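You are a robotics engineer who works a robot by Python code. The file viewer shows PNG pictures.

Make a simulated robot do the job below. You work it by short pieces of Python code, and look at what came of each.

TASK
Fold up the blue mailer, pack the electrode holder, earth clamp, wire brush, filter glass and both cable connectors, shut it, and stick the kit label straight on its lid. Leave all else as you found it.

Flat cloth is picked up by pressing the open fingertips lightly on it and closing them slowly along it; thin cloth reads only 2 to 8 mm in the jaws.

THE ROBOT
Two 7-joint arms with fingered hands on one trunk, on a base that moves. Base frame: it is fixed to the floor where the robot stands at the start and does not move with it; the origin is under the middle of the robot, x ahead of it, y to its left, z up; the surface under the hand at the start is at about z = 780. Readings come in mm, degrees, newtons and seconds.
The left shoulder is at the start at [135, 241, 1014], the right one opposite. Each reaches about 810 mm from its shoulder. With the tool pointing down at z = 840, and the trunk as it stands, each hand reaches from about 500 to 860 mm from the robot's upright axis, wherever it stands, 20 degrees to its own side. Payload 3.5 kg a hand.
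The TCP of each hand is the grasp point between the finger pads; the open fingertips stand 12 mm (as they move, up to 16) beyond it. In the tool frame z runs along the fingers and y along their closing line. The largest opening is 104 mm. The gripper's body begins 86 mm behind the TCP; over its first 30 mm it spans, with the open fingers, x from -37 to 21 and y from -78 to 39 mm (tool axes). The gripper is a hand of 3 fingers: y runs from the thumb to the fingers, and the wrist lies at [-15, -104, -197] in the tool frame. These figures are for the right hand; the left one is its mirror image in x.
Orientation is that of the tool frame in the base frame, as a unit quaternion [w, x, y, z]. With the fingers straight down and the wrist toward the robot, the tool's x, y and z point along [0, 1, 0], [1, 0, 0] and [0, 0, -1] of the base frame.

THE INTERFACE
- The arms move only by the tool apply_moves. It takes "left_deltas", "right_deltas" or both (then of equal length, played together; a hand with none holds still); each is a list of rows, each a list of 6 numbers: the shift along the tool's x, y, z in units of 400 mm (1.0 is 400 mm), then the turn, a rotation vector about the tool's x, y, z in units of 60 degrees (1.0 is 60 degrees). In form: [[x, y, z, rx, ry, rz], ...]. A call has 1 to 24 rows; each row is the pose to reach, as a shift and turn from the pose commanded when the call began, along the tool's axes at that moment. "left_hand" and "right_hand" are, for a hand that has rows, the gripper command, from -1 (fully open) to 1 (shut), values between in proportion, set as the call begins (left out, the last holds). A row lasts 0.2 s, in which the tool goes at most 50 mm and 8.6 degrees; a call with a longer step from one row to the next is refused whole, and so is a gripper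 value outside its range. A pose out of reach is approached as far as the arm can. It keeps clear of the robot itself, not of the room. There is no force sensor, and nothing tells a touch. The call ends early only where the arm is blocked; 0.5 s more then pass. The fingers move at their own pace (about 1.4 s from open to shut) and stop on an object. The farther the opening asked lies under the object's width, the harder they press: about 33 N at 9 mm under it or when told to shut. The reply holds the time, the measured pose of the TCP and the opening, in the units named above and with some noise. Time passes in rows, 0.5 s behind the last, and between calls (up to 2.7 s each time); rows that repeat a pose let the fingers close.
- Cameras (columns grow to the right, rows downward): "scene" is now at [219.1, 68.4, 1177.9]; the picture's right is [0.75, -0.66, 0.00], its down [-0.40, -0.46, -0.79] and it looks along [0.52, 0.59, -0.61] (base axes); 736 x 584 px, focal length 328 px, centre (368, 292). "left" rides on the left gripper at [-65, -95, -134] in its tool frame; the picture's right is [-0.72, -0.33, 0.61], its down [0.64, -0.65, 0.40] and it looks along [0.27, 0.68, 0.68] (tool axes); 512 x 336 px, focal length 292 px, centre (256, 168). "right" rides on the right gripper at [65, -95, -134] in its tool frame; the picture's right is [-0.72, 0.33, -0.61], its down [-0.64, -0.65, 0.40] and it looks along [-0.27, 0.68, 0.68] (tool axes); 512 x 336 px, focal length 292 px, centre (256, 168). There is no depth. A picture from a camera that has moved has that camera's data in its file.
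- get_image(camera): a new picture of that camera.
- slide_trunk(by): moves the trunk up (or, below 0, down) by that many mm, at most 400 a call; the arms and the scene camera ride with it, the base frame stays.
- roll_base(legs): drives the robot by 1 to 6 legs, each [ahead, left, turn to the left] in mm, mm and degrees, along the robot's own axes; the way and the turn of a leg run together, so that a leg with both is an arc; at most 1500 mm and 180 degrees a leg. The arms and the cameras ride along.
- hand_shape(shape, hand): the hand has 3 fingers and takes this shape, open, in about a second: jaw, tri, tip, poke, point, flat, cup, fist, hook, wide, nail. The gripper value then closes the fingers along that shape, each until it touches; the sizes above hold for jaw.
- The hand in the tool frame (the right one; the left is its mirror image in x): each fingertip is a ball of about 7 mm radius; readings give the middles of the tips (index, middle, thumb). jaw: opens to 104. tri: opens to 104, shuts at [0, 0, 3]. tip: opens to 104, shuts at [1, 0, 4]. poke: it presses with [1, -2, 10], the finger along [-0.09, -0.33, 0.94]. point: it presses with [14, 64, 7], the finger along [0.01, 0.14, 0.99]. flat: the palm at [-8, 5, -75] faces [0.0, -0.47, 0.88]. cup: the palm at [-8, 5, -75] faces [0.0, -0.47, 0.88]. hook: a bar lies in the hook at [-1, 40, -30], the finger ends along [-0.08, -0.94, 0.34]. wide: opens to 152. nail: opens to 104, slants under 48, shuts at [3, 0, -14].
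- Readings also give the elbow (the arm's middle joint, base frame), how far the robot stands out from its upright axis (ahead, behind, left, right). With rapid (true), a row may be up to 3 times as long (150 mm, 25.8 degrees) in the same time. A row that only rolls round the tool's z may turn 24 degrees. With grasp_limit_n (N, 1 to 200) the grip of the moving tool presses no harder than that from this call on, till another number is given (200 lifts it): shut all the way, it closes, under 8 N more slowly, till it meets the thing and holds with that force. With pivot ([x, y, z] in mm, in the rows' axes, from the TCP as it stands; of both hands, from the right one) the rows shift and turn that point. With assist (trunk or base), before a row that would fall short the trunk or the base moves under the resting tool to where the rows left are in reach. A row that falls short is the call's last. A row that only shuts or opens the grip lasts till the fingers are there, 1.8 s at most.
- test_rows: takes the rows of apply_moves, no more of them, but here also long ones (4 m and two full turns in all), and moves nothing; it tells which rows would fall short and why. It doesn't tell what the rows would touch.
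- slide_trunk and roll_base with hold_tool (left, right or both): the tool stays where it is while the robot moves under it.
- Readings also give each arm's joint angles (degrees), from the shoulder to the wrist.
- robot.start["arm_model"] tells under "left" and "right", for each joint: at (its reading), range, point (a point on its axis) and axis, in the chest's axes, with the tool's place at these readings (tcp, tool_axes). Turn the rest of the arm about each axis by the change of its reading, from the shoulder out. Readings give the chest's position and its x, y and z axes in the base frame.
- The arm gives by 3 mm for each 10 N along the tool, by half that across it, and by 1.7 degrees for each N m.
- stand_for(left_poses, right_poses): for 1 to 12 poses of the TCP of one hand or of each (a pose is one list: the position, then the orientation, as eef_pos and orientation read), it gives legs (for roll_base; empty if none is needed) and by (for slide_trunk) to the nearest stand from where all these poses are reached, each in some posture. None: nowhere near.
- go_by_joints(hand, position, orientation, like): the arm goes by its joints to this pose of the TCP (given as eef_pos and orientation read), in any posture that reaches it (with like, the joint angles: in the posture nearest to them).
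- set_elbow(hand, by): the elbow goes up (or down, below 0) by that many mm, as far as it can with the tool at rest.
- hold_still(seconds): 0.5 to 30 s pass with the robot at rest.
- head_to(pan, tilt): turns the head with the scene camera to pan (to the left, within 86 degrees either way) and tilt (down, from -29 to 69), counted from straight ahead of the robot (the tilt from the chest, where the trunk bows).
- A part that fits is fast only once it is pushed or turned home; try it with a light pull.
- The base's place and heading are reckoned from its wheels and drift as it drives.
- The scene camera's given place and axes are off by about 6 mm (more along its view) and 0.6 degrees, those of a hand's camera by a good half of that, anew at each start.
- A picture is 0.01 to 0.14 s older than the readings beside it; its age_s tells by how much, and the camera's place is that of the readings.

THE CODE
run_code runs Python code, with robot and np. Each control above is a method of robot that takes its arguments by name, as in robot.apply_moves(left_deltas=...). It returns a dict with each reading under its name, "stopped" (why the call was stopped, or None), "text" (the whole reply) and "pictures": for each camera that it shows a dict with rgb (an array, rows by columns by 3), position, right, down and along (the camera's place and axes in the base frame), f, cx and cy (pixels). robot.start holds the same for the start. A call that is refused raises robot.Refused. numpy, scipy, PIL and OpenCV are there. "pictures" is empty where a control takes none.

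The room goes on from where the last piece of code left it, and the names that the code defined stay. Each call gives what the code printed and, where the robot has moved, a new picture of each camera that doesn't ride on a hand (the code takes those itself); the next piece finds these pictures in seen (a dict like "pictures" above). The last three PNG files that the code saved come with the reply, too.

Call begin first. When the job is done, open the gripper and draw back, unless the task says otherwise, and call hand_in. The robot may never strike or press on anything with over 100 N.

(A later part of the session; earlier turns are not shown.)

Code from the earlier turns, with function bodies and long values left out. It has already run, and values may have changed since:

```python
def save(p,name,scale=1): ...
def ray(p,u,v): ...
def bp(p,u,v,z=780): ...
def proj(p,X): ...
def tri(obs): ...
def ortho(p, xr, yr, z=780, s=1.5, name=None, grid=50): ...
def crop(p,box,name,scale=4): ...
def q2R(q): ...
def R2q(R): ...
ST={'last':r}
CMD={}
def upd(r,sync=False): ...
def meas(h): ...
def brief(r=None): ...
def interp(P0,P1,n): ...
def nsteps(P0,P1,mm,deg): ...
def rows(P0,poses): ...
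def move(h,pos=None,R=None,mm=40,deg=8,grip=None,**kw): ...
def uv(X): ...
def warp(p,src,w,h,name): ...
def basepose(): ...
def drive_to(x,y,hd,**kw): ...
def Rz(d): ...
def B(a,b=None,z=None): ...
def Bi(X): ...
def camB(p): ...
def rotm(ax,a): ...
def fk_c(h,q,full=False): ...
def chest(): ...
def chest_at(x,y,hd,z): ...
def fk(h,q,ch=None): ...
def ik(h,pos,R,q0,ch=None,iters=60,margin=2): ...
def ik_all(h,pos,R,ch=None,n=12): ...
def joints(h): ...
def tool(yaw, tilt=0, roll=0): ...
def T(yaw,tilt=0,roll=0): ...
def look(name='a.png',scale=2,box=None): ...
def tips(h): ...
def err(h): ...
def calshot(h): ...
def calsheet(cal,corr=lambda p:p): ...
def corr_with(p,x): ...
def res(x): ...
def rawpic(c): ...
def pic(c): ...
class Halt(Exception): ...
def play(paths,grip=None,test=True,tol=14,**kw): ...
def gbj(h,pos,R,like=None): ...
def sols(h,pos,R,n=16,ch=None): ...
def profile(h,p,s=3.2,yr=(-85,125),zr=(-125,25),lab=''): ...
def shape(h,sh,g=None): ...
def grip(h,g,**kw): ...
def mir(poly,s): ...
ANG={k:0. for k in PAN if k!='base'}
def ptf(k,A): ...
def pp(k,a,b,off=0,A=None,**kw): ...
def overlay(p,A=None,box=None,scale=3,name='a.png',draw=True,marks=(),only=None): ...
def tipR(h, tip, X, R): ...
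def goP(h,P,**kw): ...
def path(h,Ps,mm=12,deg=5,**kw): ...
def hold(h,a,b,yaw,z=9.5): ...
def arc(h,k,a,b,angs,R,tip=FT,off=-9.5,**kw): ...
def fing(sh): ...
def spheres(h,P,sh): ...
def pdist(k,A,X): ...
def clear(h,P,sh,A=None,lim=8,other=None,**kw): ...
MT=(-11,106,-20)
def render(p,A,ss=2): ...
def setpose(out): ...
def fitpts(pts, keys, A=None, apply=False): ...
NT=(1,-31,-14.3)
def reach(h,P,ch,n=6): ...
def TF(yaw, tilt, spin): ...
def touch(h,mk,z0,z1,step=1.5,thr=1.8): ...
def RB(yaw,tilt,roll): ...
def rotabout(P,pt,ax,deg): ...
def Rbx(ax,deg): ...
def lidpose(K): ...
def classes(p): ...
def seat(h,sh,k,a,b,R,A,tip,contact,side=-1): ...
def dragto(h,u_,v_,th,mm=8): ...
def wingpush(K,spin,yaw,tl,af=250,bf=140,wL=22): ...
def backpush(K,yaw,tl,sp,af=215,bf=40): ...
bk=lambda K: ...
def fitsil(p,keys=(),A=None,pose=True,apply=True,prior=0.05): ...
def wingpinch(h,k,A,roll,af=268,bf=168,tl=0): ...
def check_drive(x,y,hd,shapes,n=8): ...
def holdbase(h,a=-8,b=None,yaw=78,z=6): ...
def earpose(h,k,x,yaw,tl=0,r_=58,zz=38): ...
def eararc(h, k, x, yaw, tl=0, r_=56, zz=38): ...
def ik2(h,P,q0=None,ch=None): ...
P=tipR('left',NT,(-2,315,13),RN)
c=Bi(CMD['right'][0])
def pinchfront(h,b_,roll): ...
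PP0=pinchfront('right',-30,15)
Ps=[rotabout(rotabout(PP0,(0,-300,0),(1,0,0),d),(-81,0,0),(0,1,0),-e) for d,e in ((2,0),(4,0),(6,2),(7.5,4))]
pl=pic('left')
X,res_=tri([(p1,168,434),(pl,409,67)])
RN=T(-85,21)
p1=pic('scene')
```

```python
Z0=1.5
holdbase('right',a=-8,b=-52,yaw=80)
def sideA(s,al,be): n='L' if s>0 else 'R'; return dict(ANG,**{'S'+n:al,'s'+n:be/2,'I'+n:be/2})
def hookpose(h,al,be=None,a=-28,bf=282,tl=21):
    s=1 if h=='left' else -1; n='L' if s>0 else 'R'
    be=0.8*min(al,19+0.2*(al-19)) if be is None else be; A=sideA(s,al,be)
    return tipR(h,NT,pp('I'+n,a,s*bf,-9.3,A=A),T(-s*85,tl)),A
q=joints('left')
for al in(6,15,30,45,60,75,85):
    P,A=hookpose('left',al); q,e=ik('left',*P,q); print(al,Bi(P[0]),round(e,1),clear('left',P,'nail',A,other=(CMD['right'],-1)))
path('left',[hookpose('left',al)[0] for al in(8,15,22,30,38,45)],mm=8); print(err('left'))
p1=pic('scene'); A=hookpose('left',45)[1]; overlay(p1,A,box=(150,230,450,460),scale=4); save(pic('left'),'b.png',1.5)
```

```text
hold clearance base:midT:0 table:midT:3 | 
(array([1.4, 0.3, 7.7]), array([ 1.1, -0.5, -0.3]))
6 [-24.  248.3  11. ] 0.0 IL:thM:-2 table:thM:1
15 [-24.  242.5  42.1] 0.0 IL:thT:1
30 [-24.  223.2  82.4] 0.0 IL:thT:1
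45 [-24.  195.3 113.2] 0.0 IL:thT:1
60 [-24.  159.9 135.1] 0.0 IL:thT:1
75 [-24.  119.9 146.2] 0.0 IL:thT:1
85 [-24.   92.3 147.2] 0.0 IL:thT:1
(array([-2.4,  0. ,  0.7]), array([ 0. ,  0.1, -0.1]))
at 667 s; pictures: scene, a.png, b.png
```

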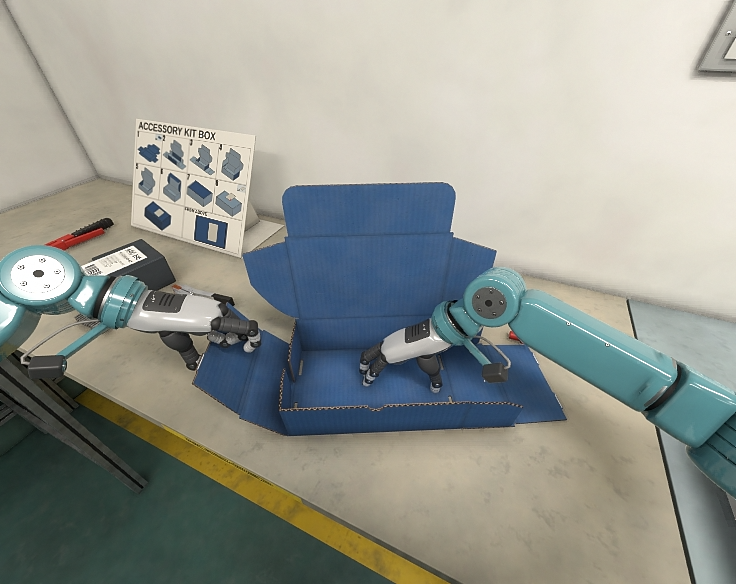

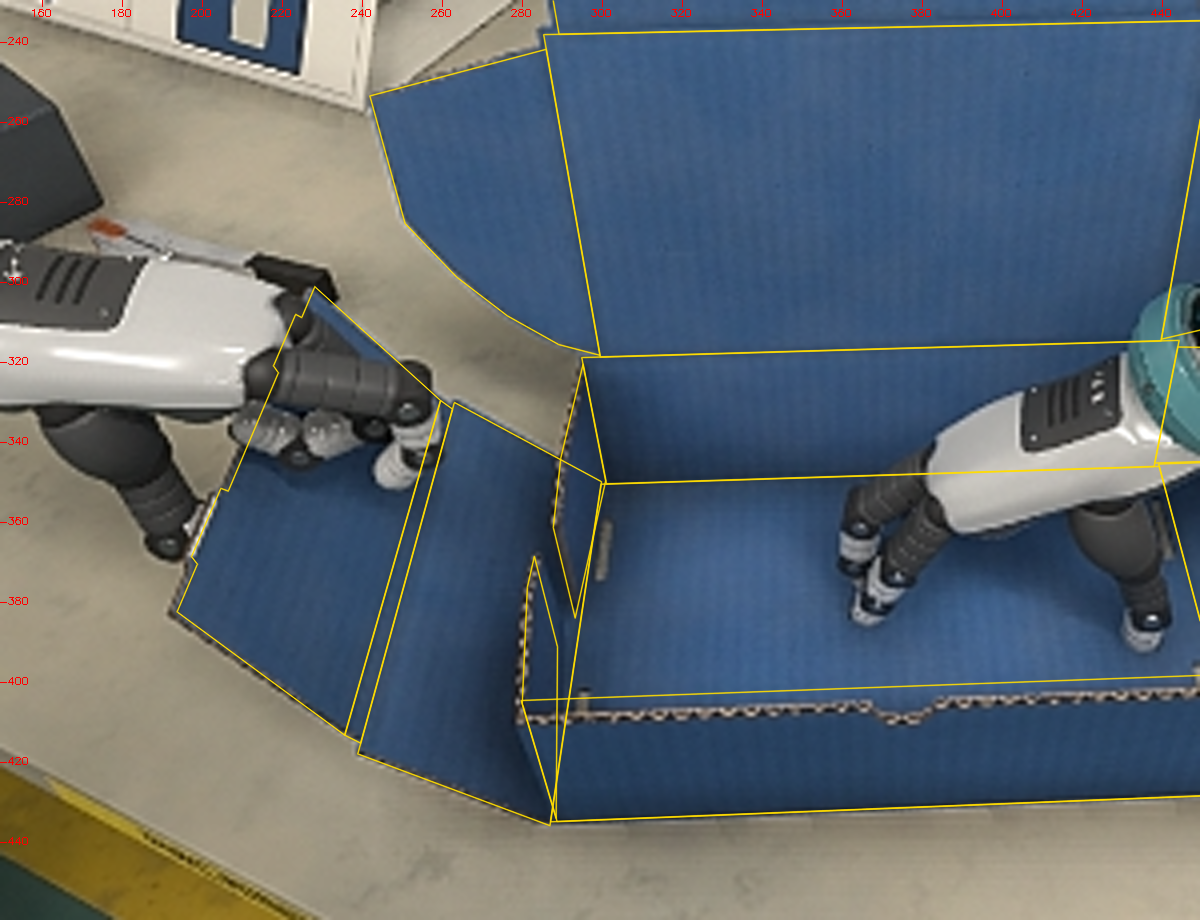

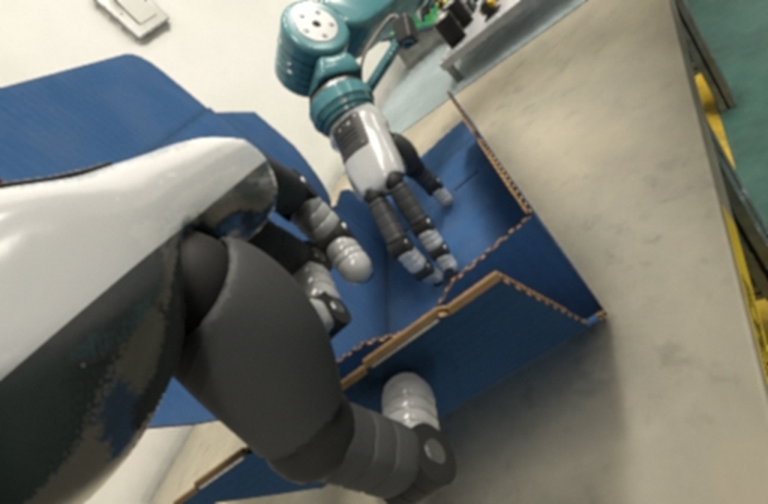

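```python
seq=[(55,None),(65,None),(75,None),(83,None),(89,30),(90,42),(90,55)]
for al,be in seq[-2:]:
    P,A=hookpose('left',al,be,bf=280); print(clear('left',P,'nail',A,other=(CMD['right'],-1)))
path('left',[hookpose('left',al,be,bf=280)[0] for al,be in seq],mm=7); print(err('left'),err('right'))
p1=pic('scene'); A=sideA(1,90,55); overlay(p1,A,box=(200,230,450,460),scale=4.5); save(pic('right'),'b.png',2)
```

```text
IL:thT:1
IL:thT:1
(array([-1.1,  0.9,  2.1]), array([ 0. ,  0. , -0.1])) (array([0.9, 2.5, 7.3]), array([ 1. , -0.6, -0.1]))
at 677 s; pictures: scene, a.png, b.png
```

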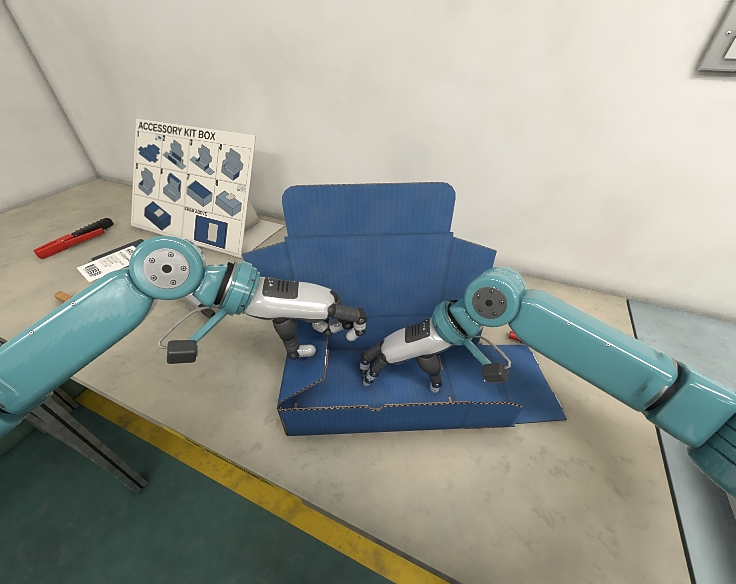

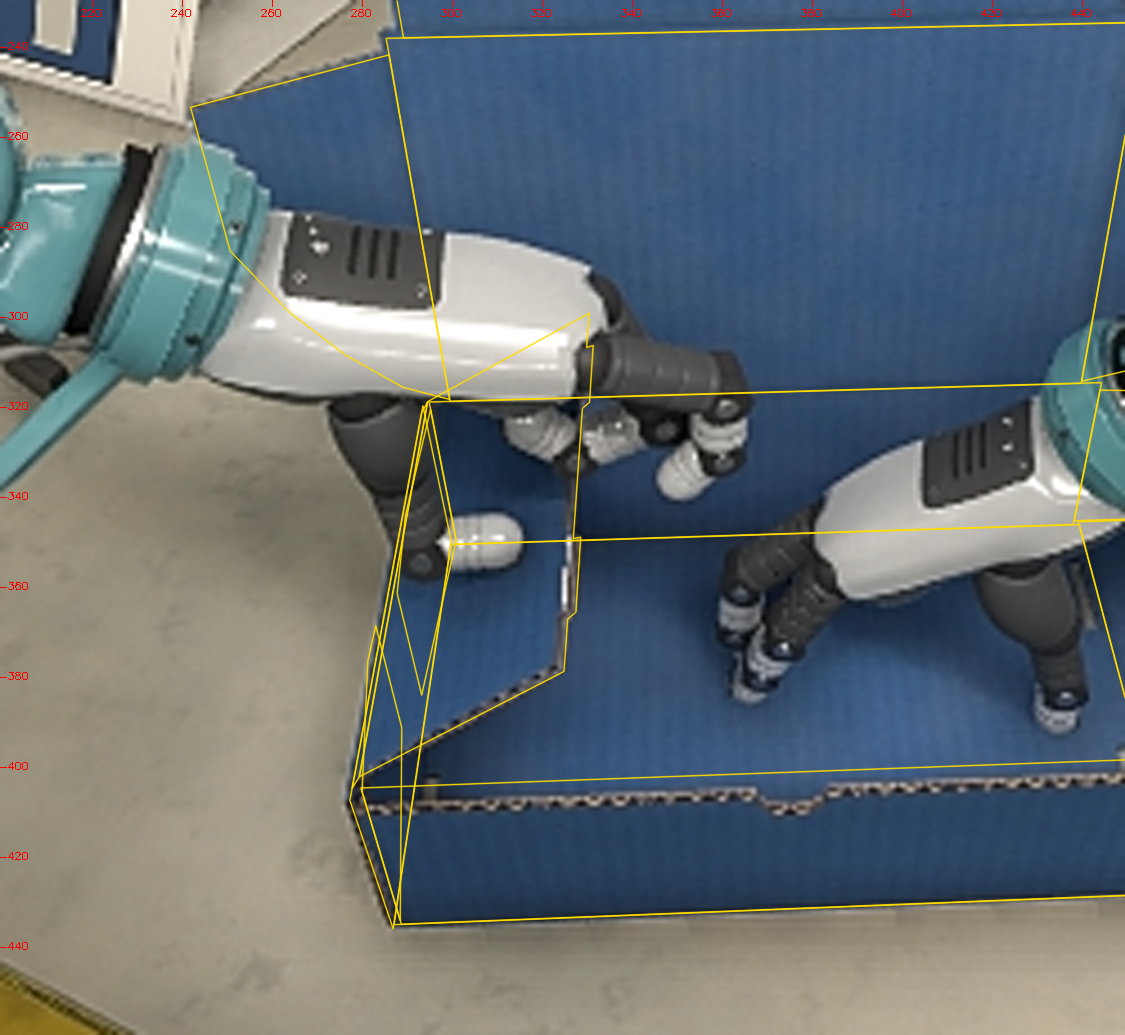

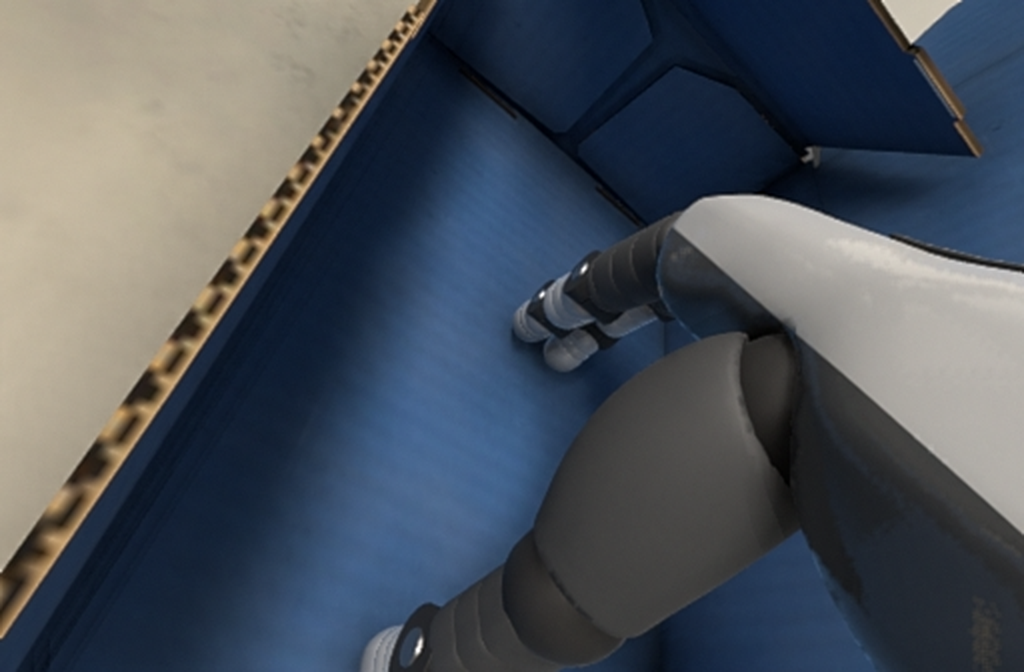

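```python
seq=[(90,65,277,18),(90,75,274,15),(90,85,271,12),(90,95,268,8)]
for al,be,bf,tl in seq:
    P,A=hookpose('left',al,be,bf=bf,tl=tl); print(clear('left',P,'nail',A,other=(CMD['right'],-1)))
path('left',[hookpose('left',al,be,bf=bf,tl=tl)[0] for al,be,bf,tl in seq],mm=6); print(err('left'),err('right'))
p1=pic('scene'); A=sideA(1,90,95); overlay(p1,A,box=(200,230,450,460),scale=4,name='c.png'); save(pic('right'),'b.png',1.6)
path('left',[hookpose('left',al,be,bf=278)[0] for al,be in[(90,70),(80,55),(62,45),(50,35)]]+[tipR('left',NT,(-28,270,150),T(-85,21))],mm=12)
p1=pic('scene'); overlay(p1,sideA(1,58,50),box=(200,230,450,460),scale=4.5)
```

```text
IL:thT:1
IL:thT:1 other:idxM-palm:38
IL:thT:1 other:idxM-palm:28
IL:thM:-0 other:idxM-palm:21
(array([ 0.2, -0.8,  2.2]), array([ 0.2, -0.3, -0. ])) (array([0.9, 2.3, 7.5]), array([ 1.1, -0.5, -0.1]))
at 690 s; pictures: scene, c.png, b.png, a.png
```

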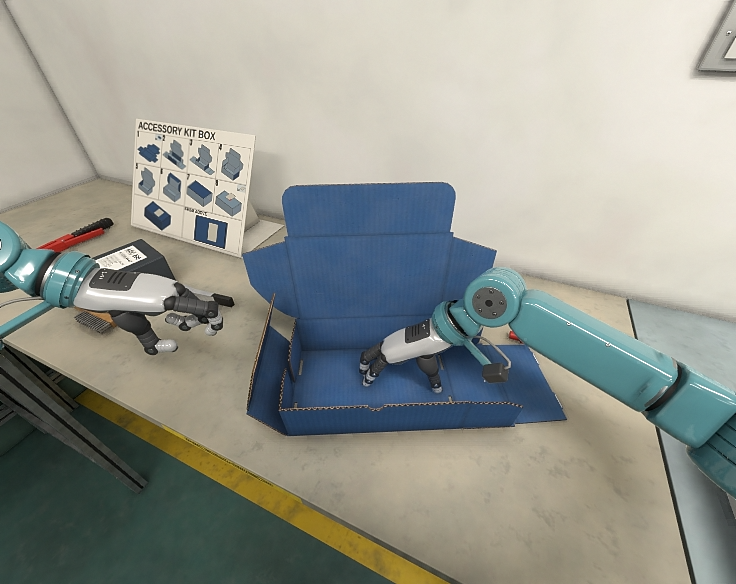

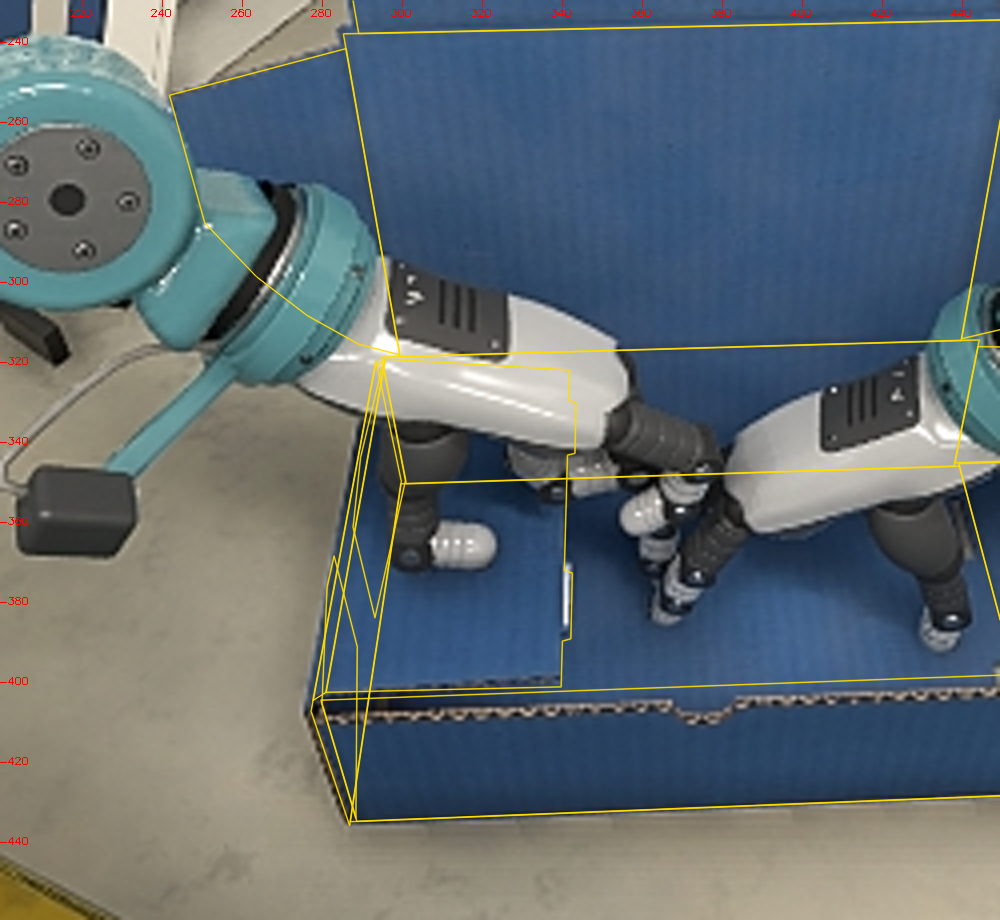

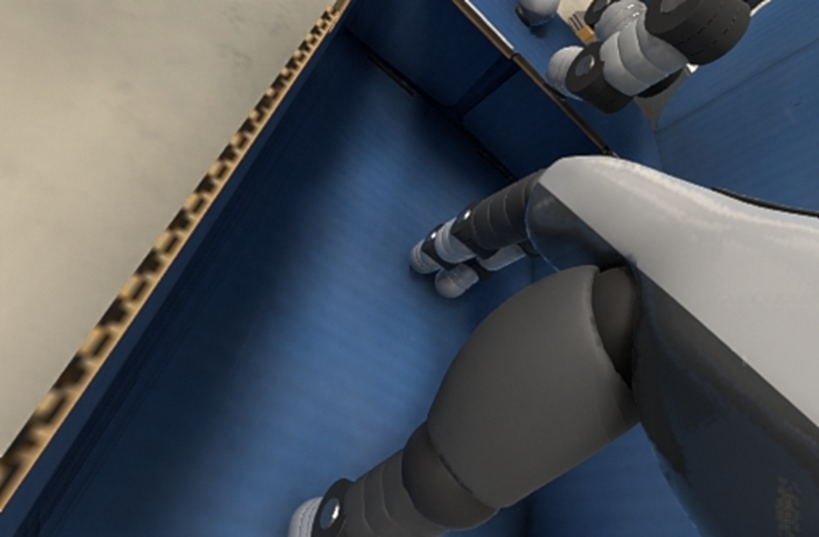

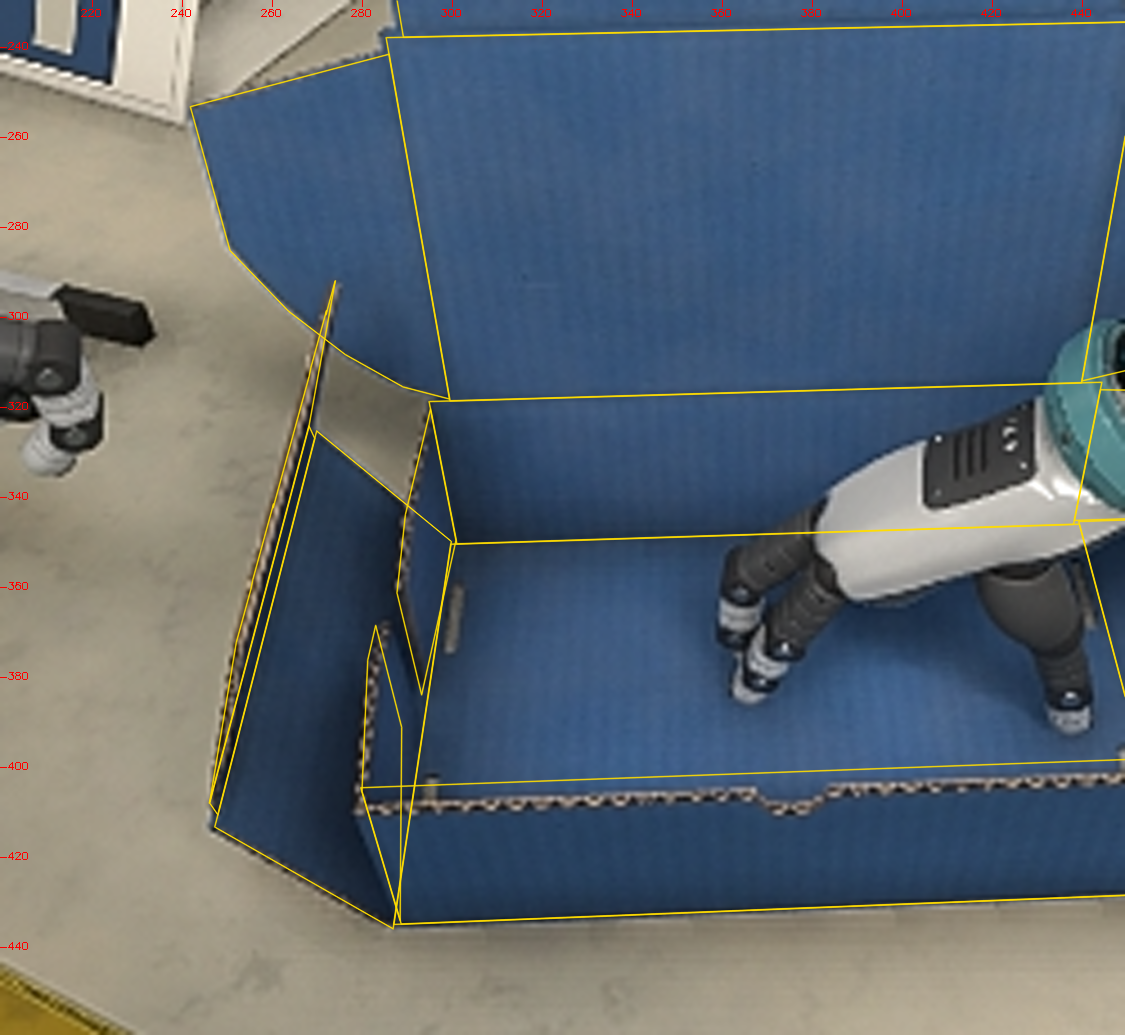

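```python
ANG.update(F=87.5,SL=57,sL=26,IL=26,eFL=84)
def jawpose(h,al,be,r_,zt=None,span=None,tl=None,a=-3,yt=-9.5):
    s=1 if h=='left' else -1; n='L' if s>0 else 'R'; A=sideA(s,al,be)
    f=pp('I'+n,a,s*(221+r_),-8.8,A=A); fy=np.array([133-s*f[1],f[2]])
    if zt is not None: t=np.array([yt,zt]); d=fy-t; span=np.linalg.norm(d); tl=np.degrees(np.arctan2(d[1],d[0]))
    else: t=fy-span*np.array([np.cos(np.radians(tl)),np.sin(np.radians(tl))])
    m=(t+fy)/2; R=T(-s*90,tl); g=float(np.clip(1-(span-14.5)/52,-1,1))
    return (B(a,s*(133-m[0]),m[1])-R[:,2]*3.3,R),g,A,span,tl
JS=[dict(al=57,be=52,r_=50,span=84,tl=52),dict(al=68,be=54,r_=50,span=84,tl=52),dict(al=80,be=58,r_=49,span=84,tl=52),dict(al=89,be=66,r_=47,span=84,tl=52),dict(al=90,be=80,r_=45,span=84,tl=48),
 dict(al=90,be=93,r_=45,zt=34),dict(al=90,be=102,r_=45,zt=35),dict(al=90,be=111,r_=45,zt=36),dict(al=90,be=120,r_=45,zt=37),dict(al=90,be=128,r_=46,zt=38),dict(al=90,be=136,r_=46,zt=38),dict(al=90,be=144,r_=47,zt=38),dict(al=90,be=151,r_=48,zt=37),dict(al=90,be=157,r_=50,zt=35),dict(al=90,be=163,r_=52,zt=33),dict(al=90,be=169,r_=54,zt=31)]
q=joints('left')
for d in JS:
    P,g,A,sp,tl=jawpose('left',**d); q,e=ik('left',*P,q); print(d['al'],d['be'],Bi(P[0]),round(g,2),round(sp),round(tl),round(e,1),q.round(),clear('left',P,g,A,lim=6,other=(CMD['right'],-1)))
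```

```text
57 52 [ -3.  198.5  95.5] -0.34 84 52 0.3 [ 45.  44. -29.  73. 139. -79. -89.] IL:midT:0
68 54 [ -3.  172.2  99.6] -0.34 84 52 0.0 [ 45.  42. -30.  77. 138. -75. -87.] IL:midT:0
80 58 [ -3.  142.7  96.2] -0.34 84 52 0.0 [ 45.  40. -32.  79. 136. -71. -86.] IL:midT:0
89 66 [ -3.  120.3  85.2] -0.34 84 52 0.0 [ 45.  37. -33.  79. 134. -69. -87.] eFL:thT:-1 eKL:thT:5 SL:thT:2 IL:midT:-0
90 80 [ -3.  116.3  75.3] -0.34 84 48 0.0 [ 46.  38. -35.  80. 131. -67. -85.] eFL:thT:-3 eKL:thT:4 SL:thT:1 IL:midT:-0
90 93 [ -3.  114.8  66.2] -0.35 85 45 0.0 [ 47.  38. -37.  81. 129. -66. -84.] eFL:thT:-2 eKL:thT:4 SL:thT:2 IL:midT:-0
90 102 [ -3.  114.2  63.1] -0.25 79 40 0.0 [ 49.  40. -40.  83. 125. -65. -80.] eFL:thT:-2 eKL:thT:4 SL:thT:2 IL:midT:-0
90 111 [ -3.  114.2  60. ] -0.14 74 35 0.0 [ 52.  41. -42.  85. 121. -63. -75.] eFL:thT:-2 eKL:thT:4 SL:thT:2 IL:midT:-0
90 120 [ -3.  114.7  56.9] -0.03 68 30 0.0 [ 54.  42. -45.  87. 116. -63. -71.] eFL:thT:-2 eKL:thT:4 SL:thT:2 IL:midT:-0
90 128 [ -3.  115.1  54.1] 0.06 63 24 0.0 [ 58.  42. -48.  89. 112. -63. -65.] eFL:thT:-3 eKL:thT:4 SL:thT:1 IL:midT:-0
90 136 [ -3.  116.5  51.2] 0.17 58 20 0.0 [ 60.  42. -51.  90. 108. -63. -61.] eFL:thT:-3 eKL:thT:4 SL:thT:1 IL:midT:-0
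90 144 [ -3.  117.9  48.1] 0.26 53 15 0.0 [ 63.  42. -54.  91. 103. -64. -57.] eFL:thT:-3 eKL:thT:4 SL:thT:1 IL:midT:-0
90 151 [ -3.  119.5  45. ] 0.35 48 11 0.0 [ 65.  42. -56.  92. 100. -65. -53.] eFL:thT:-3 eKL:thT:4 SL:thT:1 IL:midT:-0
90 157 [ -3.  121.   41.4] 0.42 44 8 0.0 [ 66.  41. -57.  92.  97. -66. -51.] eFL:thT:-3 eKL:thT:3 SL:thT:1 IL:midT:-0
90 163 [ -3.  122.8  38. ] 0.51 40 5 0.0 [ 68.  40. -59.  92.  95. -68. -48.] eFL:thT:-3 eKL:thT:2 SL:thT:-0 IL:midT:-1
90 169 [ -3.  124.9  34.7] 0.6 35 1 0.0 [ 70.  40. -61.  92.  92. -69. -46.] eFL:thT:-4 eKL:thT:1 SL:thT:-1 IL:midT:-2
at 690 s; pictures: none, as the robot has not moved
```

```python
shape('left','jaw'); grip('left',-0.34,grasp_limit_n=15)
J=[jawpose('left',**d) for d in JS]
Pa=(B(Bi(J[0][0][0])+[0,45,10]),J[0][0][1]); print([clear('left',P,-0.34,lim=8) for P in interp(CMD['left'],Pa,4)])
path('left',[Pa],mm=20,deg=7)
path('left',[j[0] for j in J[:6]],mm=7,deg=3); print(err('left'),tips('left'))
p1=pic('scene'); overlay(p1,J[5][2],box=(200,230,450,460),scale=4,name='c.png')
for j in J[6:9]: play({'left':[j[0]]},{'left':j[1]})
print(err('left'),tips('left'))
p1=pic('scene'); overlay(p1,J[8][2],box=(200,230,450,460),scale=4); save(pic('right'),'b.png',1.6)
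```

```text
['', '', '', '']
(array([-0.5,  0.2,  2.5]), array([-0. , -0.3, -0.1])) [[-10.2  83.   95.8]
 [  7.2  83.1  94.9]
 [ -3.6 143.4  37.1]]
(array([0.2, 0.7, 2.6]), array([-0.1, -0.2, -0.2])) [[ -8.7  84.6  73.1]
 [  8.6  84.9  72.8]
 [ -2.3 141.   41.1]]
at 708 s; pictures: scene, c.png, a.png, b.png
```

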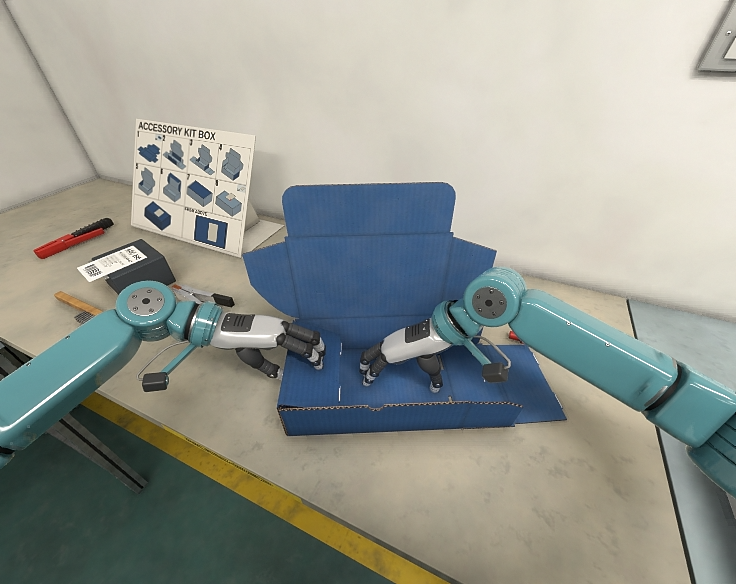

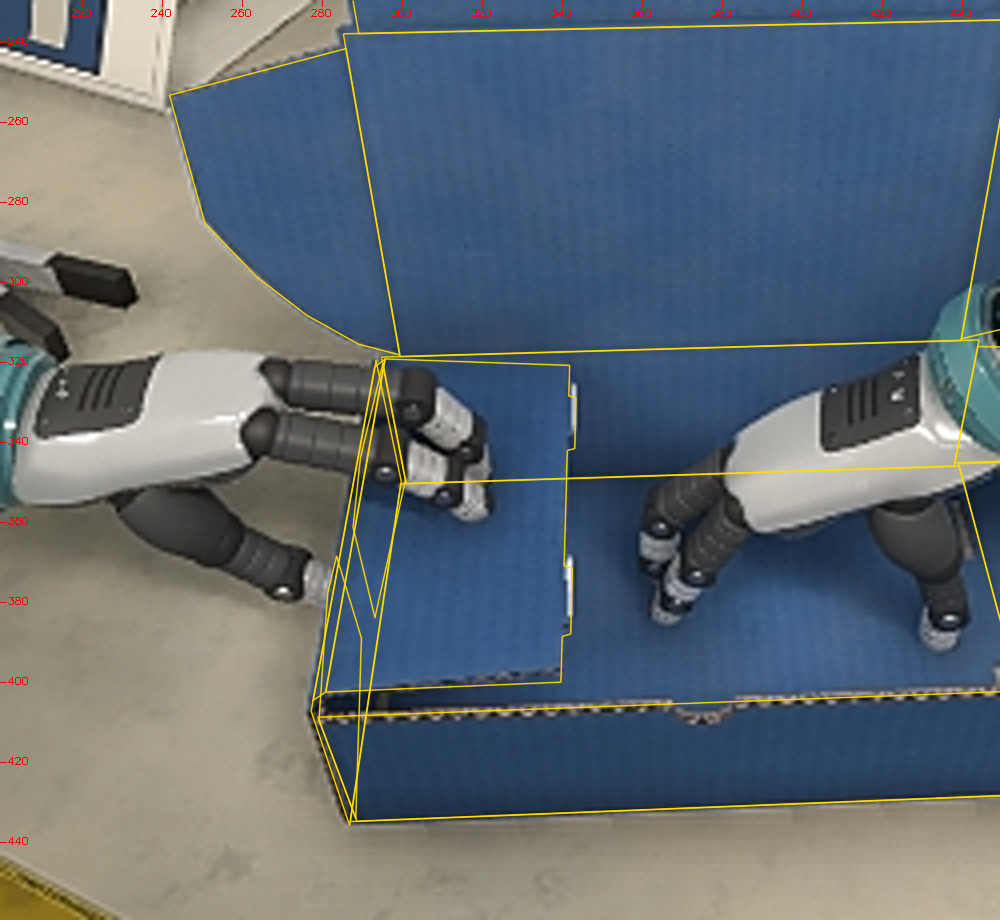

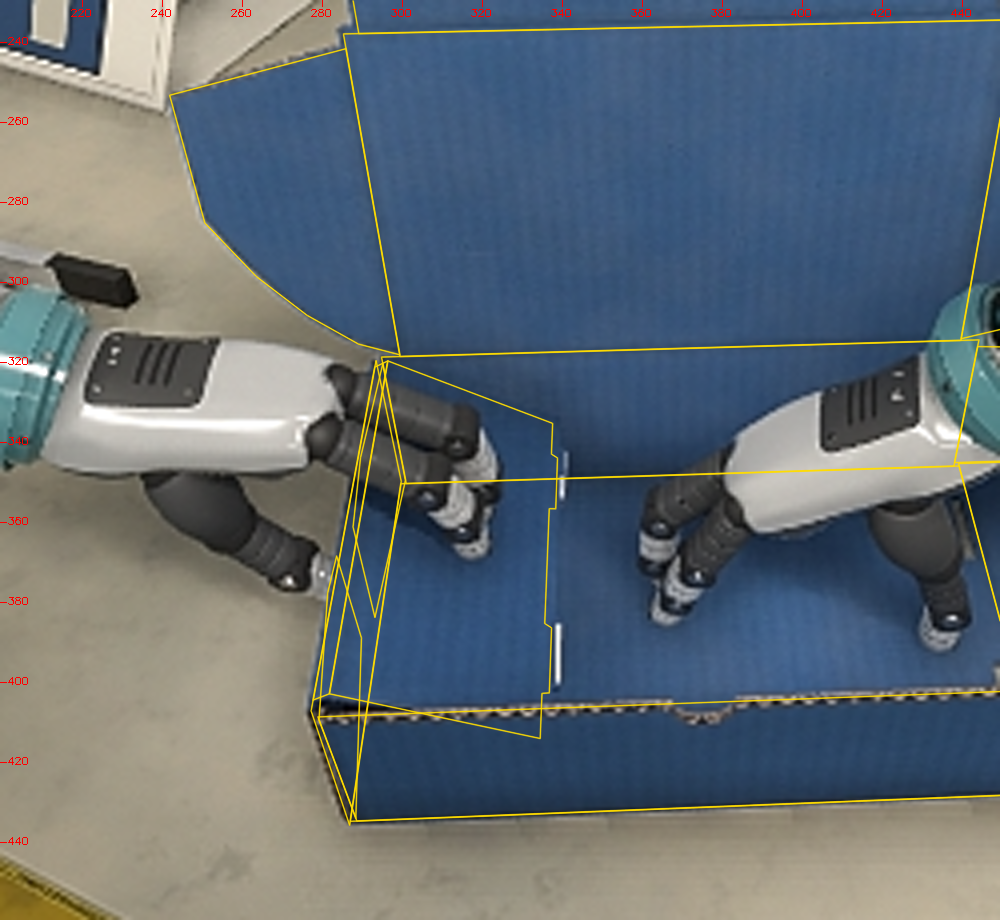

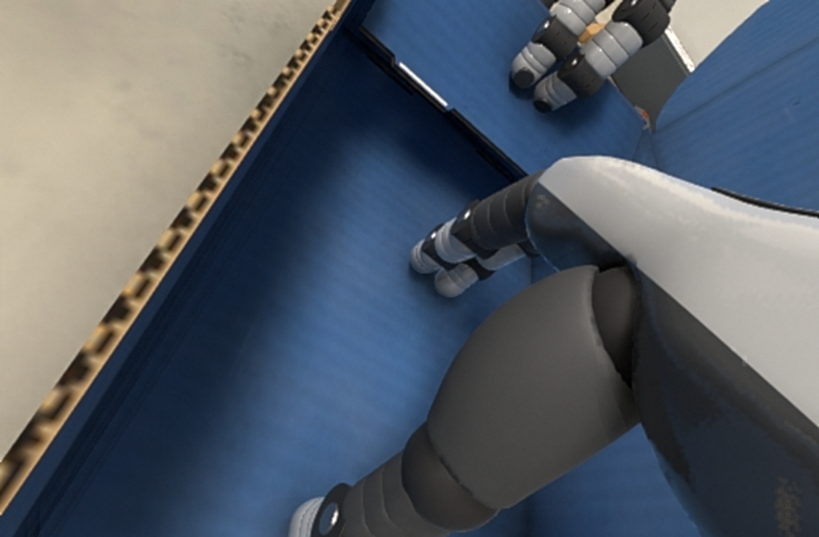

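```python
import inspect
for j in J[9:13]: play({'left':[j[0]]},{'left':j[1]})
print(err('left'),tips('left'))
p=look('a.png',2); save(pic('right'),'b.png',2)
```

```text
(array([-1.7,  2.3,  1.6]), array([ 0.3, -0.2, -0. ])) [[-10.8  99.1  48.3]
 [  5.7  99.6  48.7]
 [ -5.1 140.   41.3]]
at 718 s; pictures: scene, a.png, b.png
```

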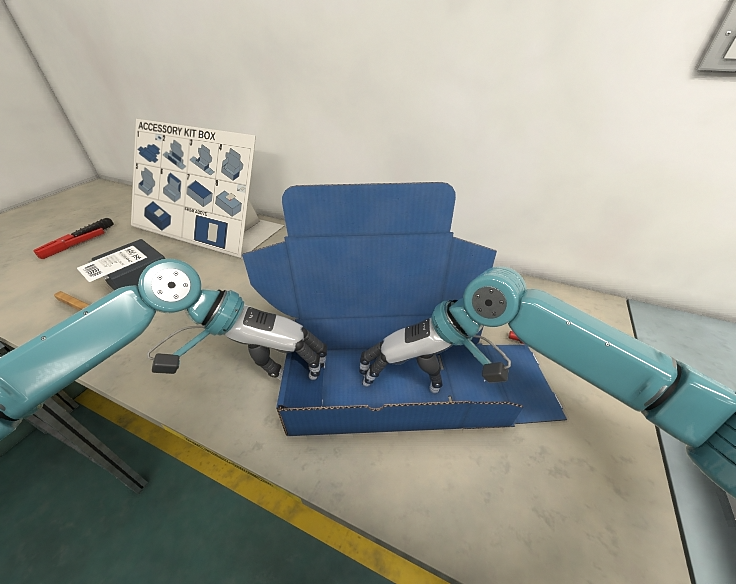

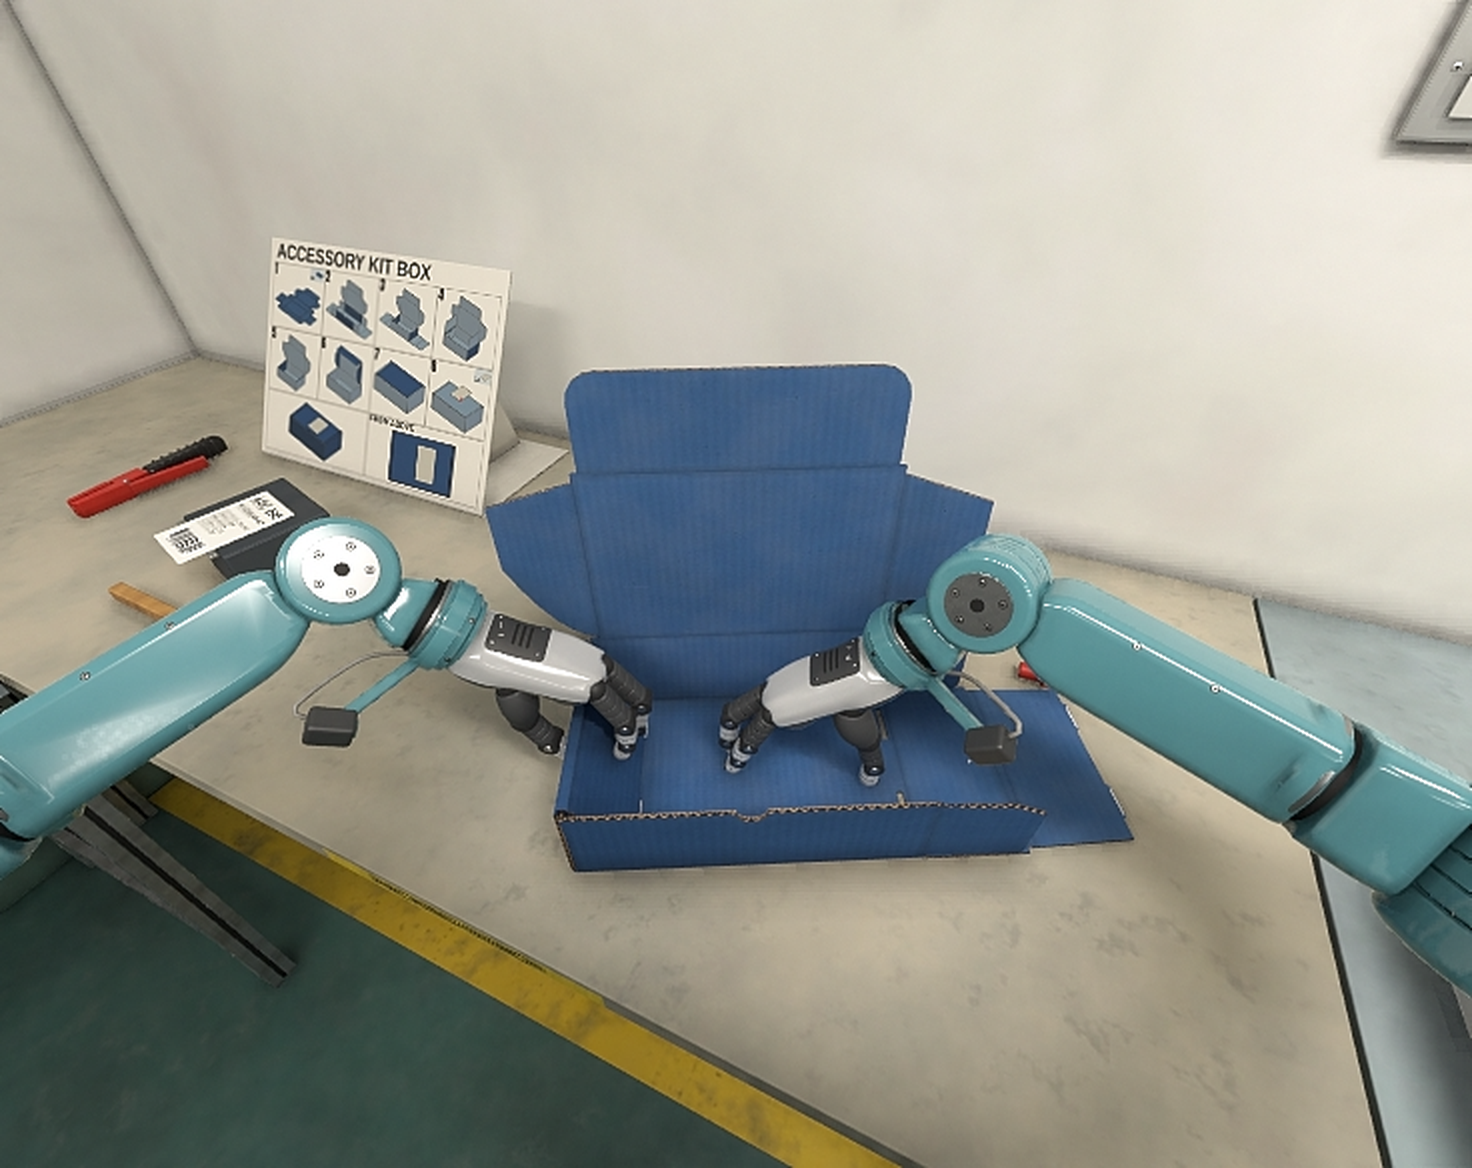

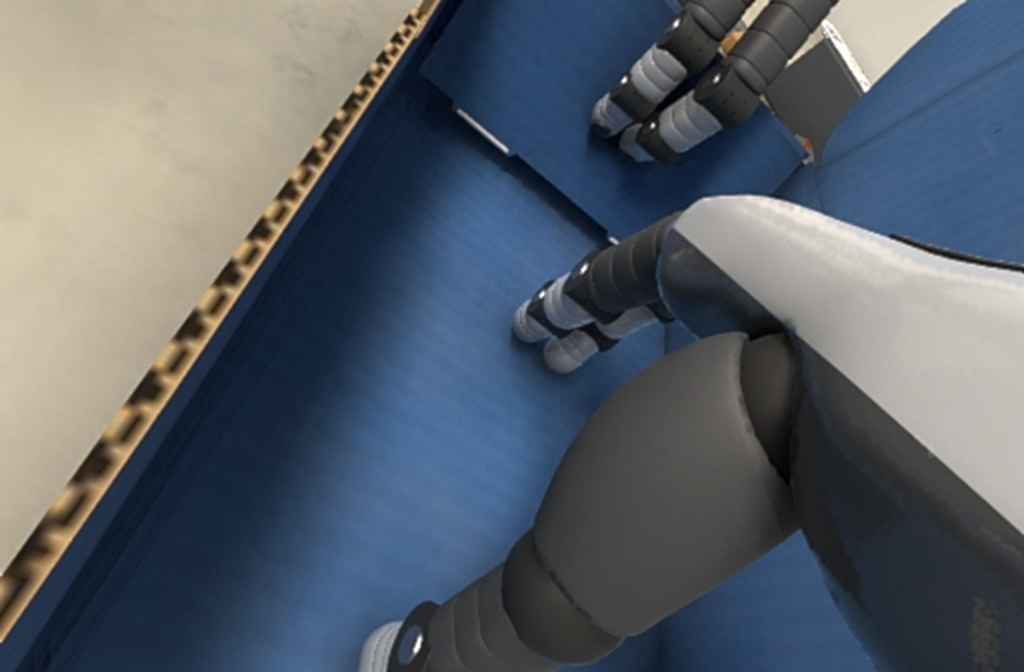

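```python
for j in J[13:]: play({'left':[j[0]]},{'left':j[1]})
print(err('left'),tips('left'))
p=look('a.png',4,box=(220,260,420,450)); save(pic('right'),'b.png',2); save(pic('left'),'c.png',2)
```

```text
(array([-0.9, -0.6,  3.4]), array([-0. , -0.2, -0.3])) [[ -9.9 105.4  34.6]
 [  6.8 105.2  35.4]
 [ -3.3 139.6  35.4]]
at 726 s; pictures: scene, a.png, b.png, c.png
```

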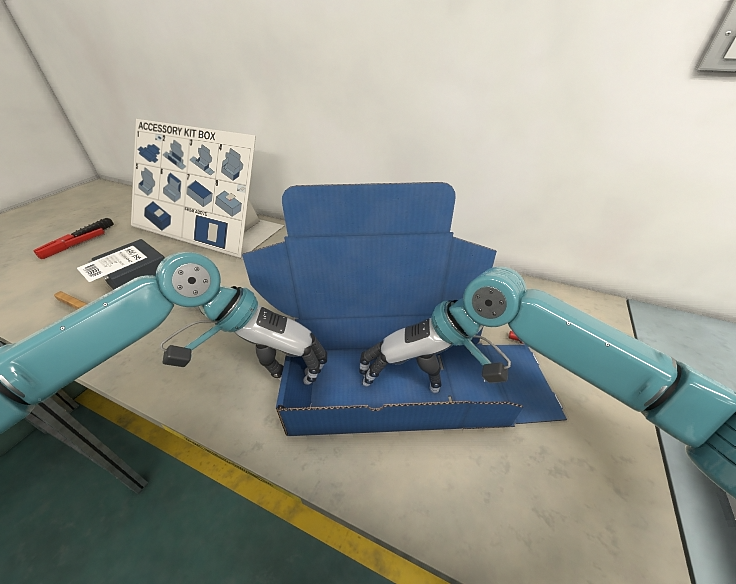

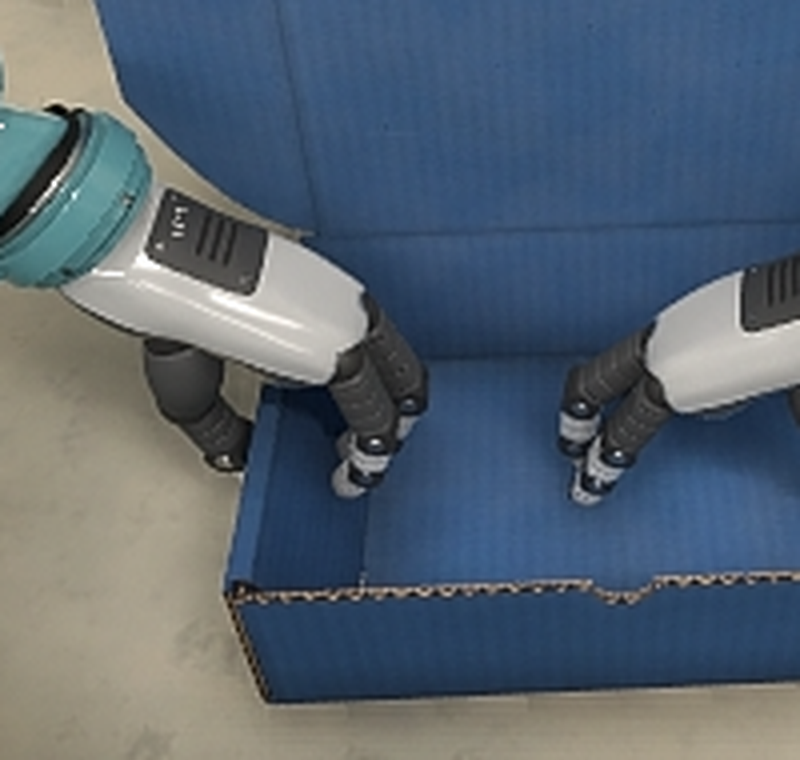

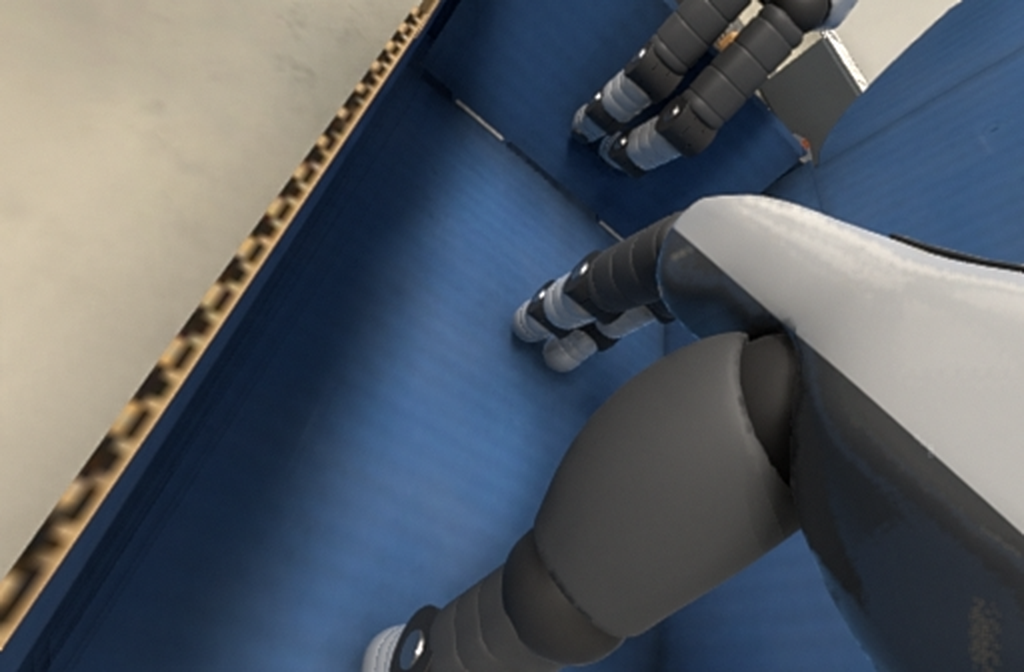

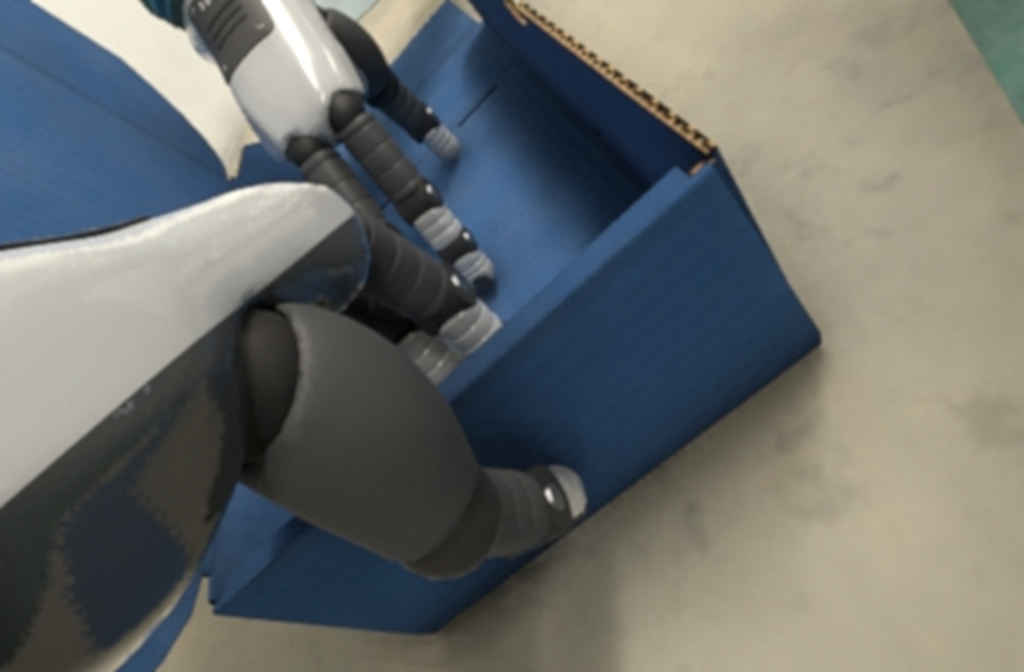

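```python
R=T(-90,0)
def wp(bc,z=29,a=-3): return (B(a,bc,z)-R[:,2]*3.3,R)
play({'left':[wp(127.5)]},{'left':0.7}); print(tips('left'),err('left'))
play({'left':[wp(130)]},{'left':0.8}); print(tips('left'),err('left'))
save(pic('right'),'a.png',2)
r=grip('left',1); upd(robot.hold_still(seconds=0.6)); print(tips('left'),err('left'))
print({k:v for k,v in ST['last'].items() if 'open' in k})
save(pic('right'),'b.png',2); save(pic('left'),'c.png',2)
```

```text
[[ -9.9 105.5  33.7]
 [  6.6 105.5  33.5]
 [ -3.6 139.8  34.1]] (array([-1.1, -3. ,  4.2]), array([-0.5, -0.2,  0.1]))
[[-10.2 106.9  35.3]
 [  5.6 106.7  35.1]
 [ -4.5 141.1  35.6]] (array([-2. , -4.2,  5.7]), array([-0.6, -0.4, -0.1]))
[[-10.5 107.2  34.7]
 [  5.3 107.1  34.5]
 [ -4.9 141.4  35. ]] (array([-2.4, -3.9,  5.1]), array([-0.6, -0.4, -0.1]))
{}
at 734 s; pictures: scene, a.png, b.png, c.png
```

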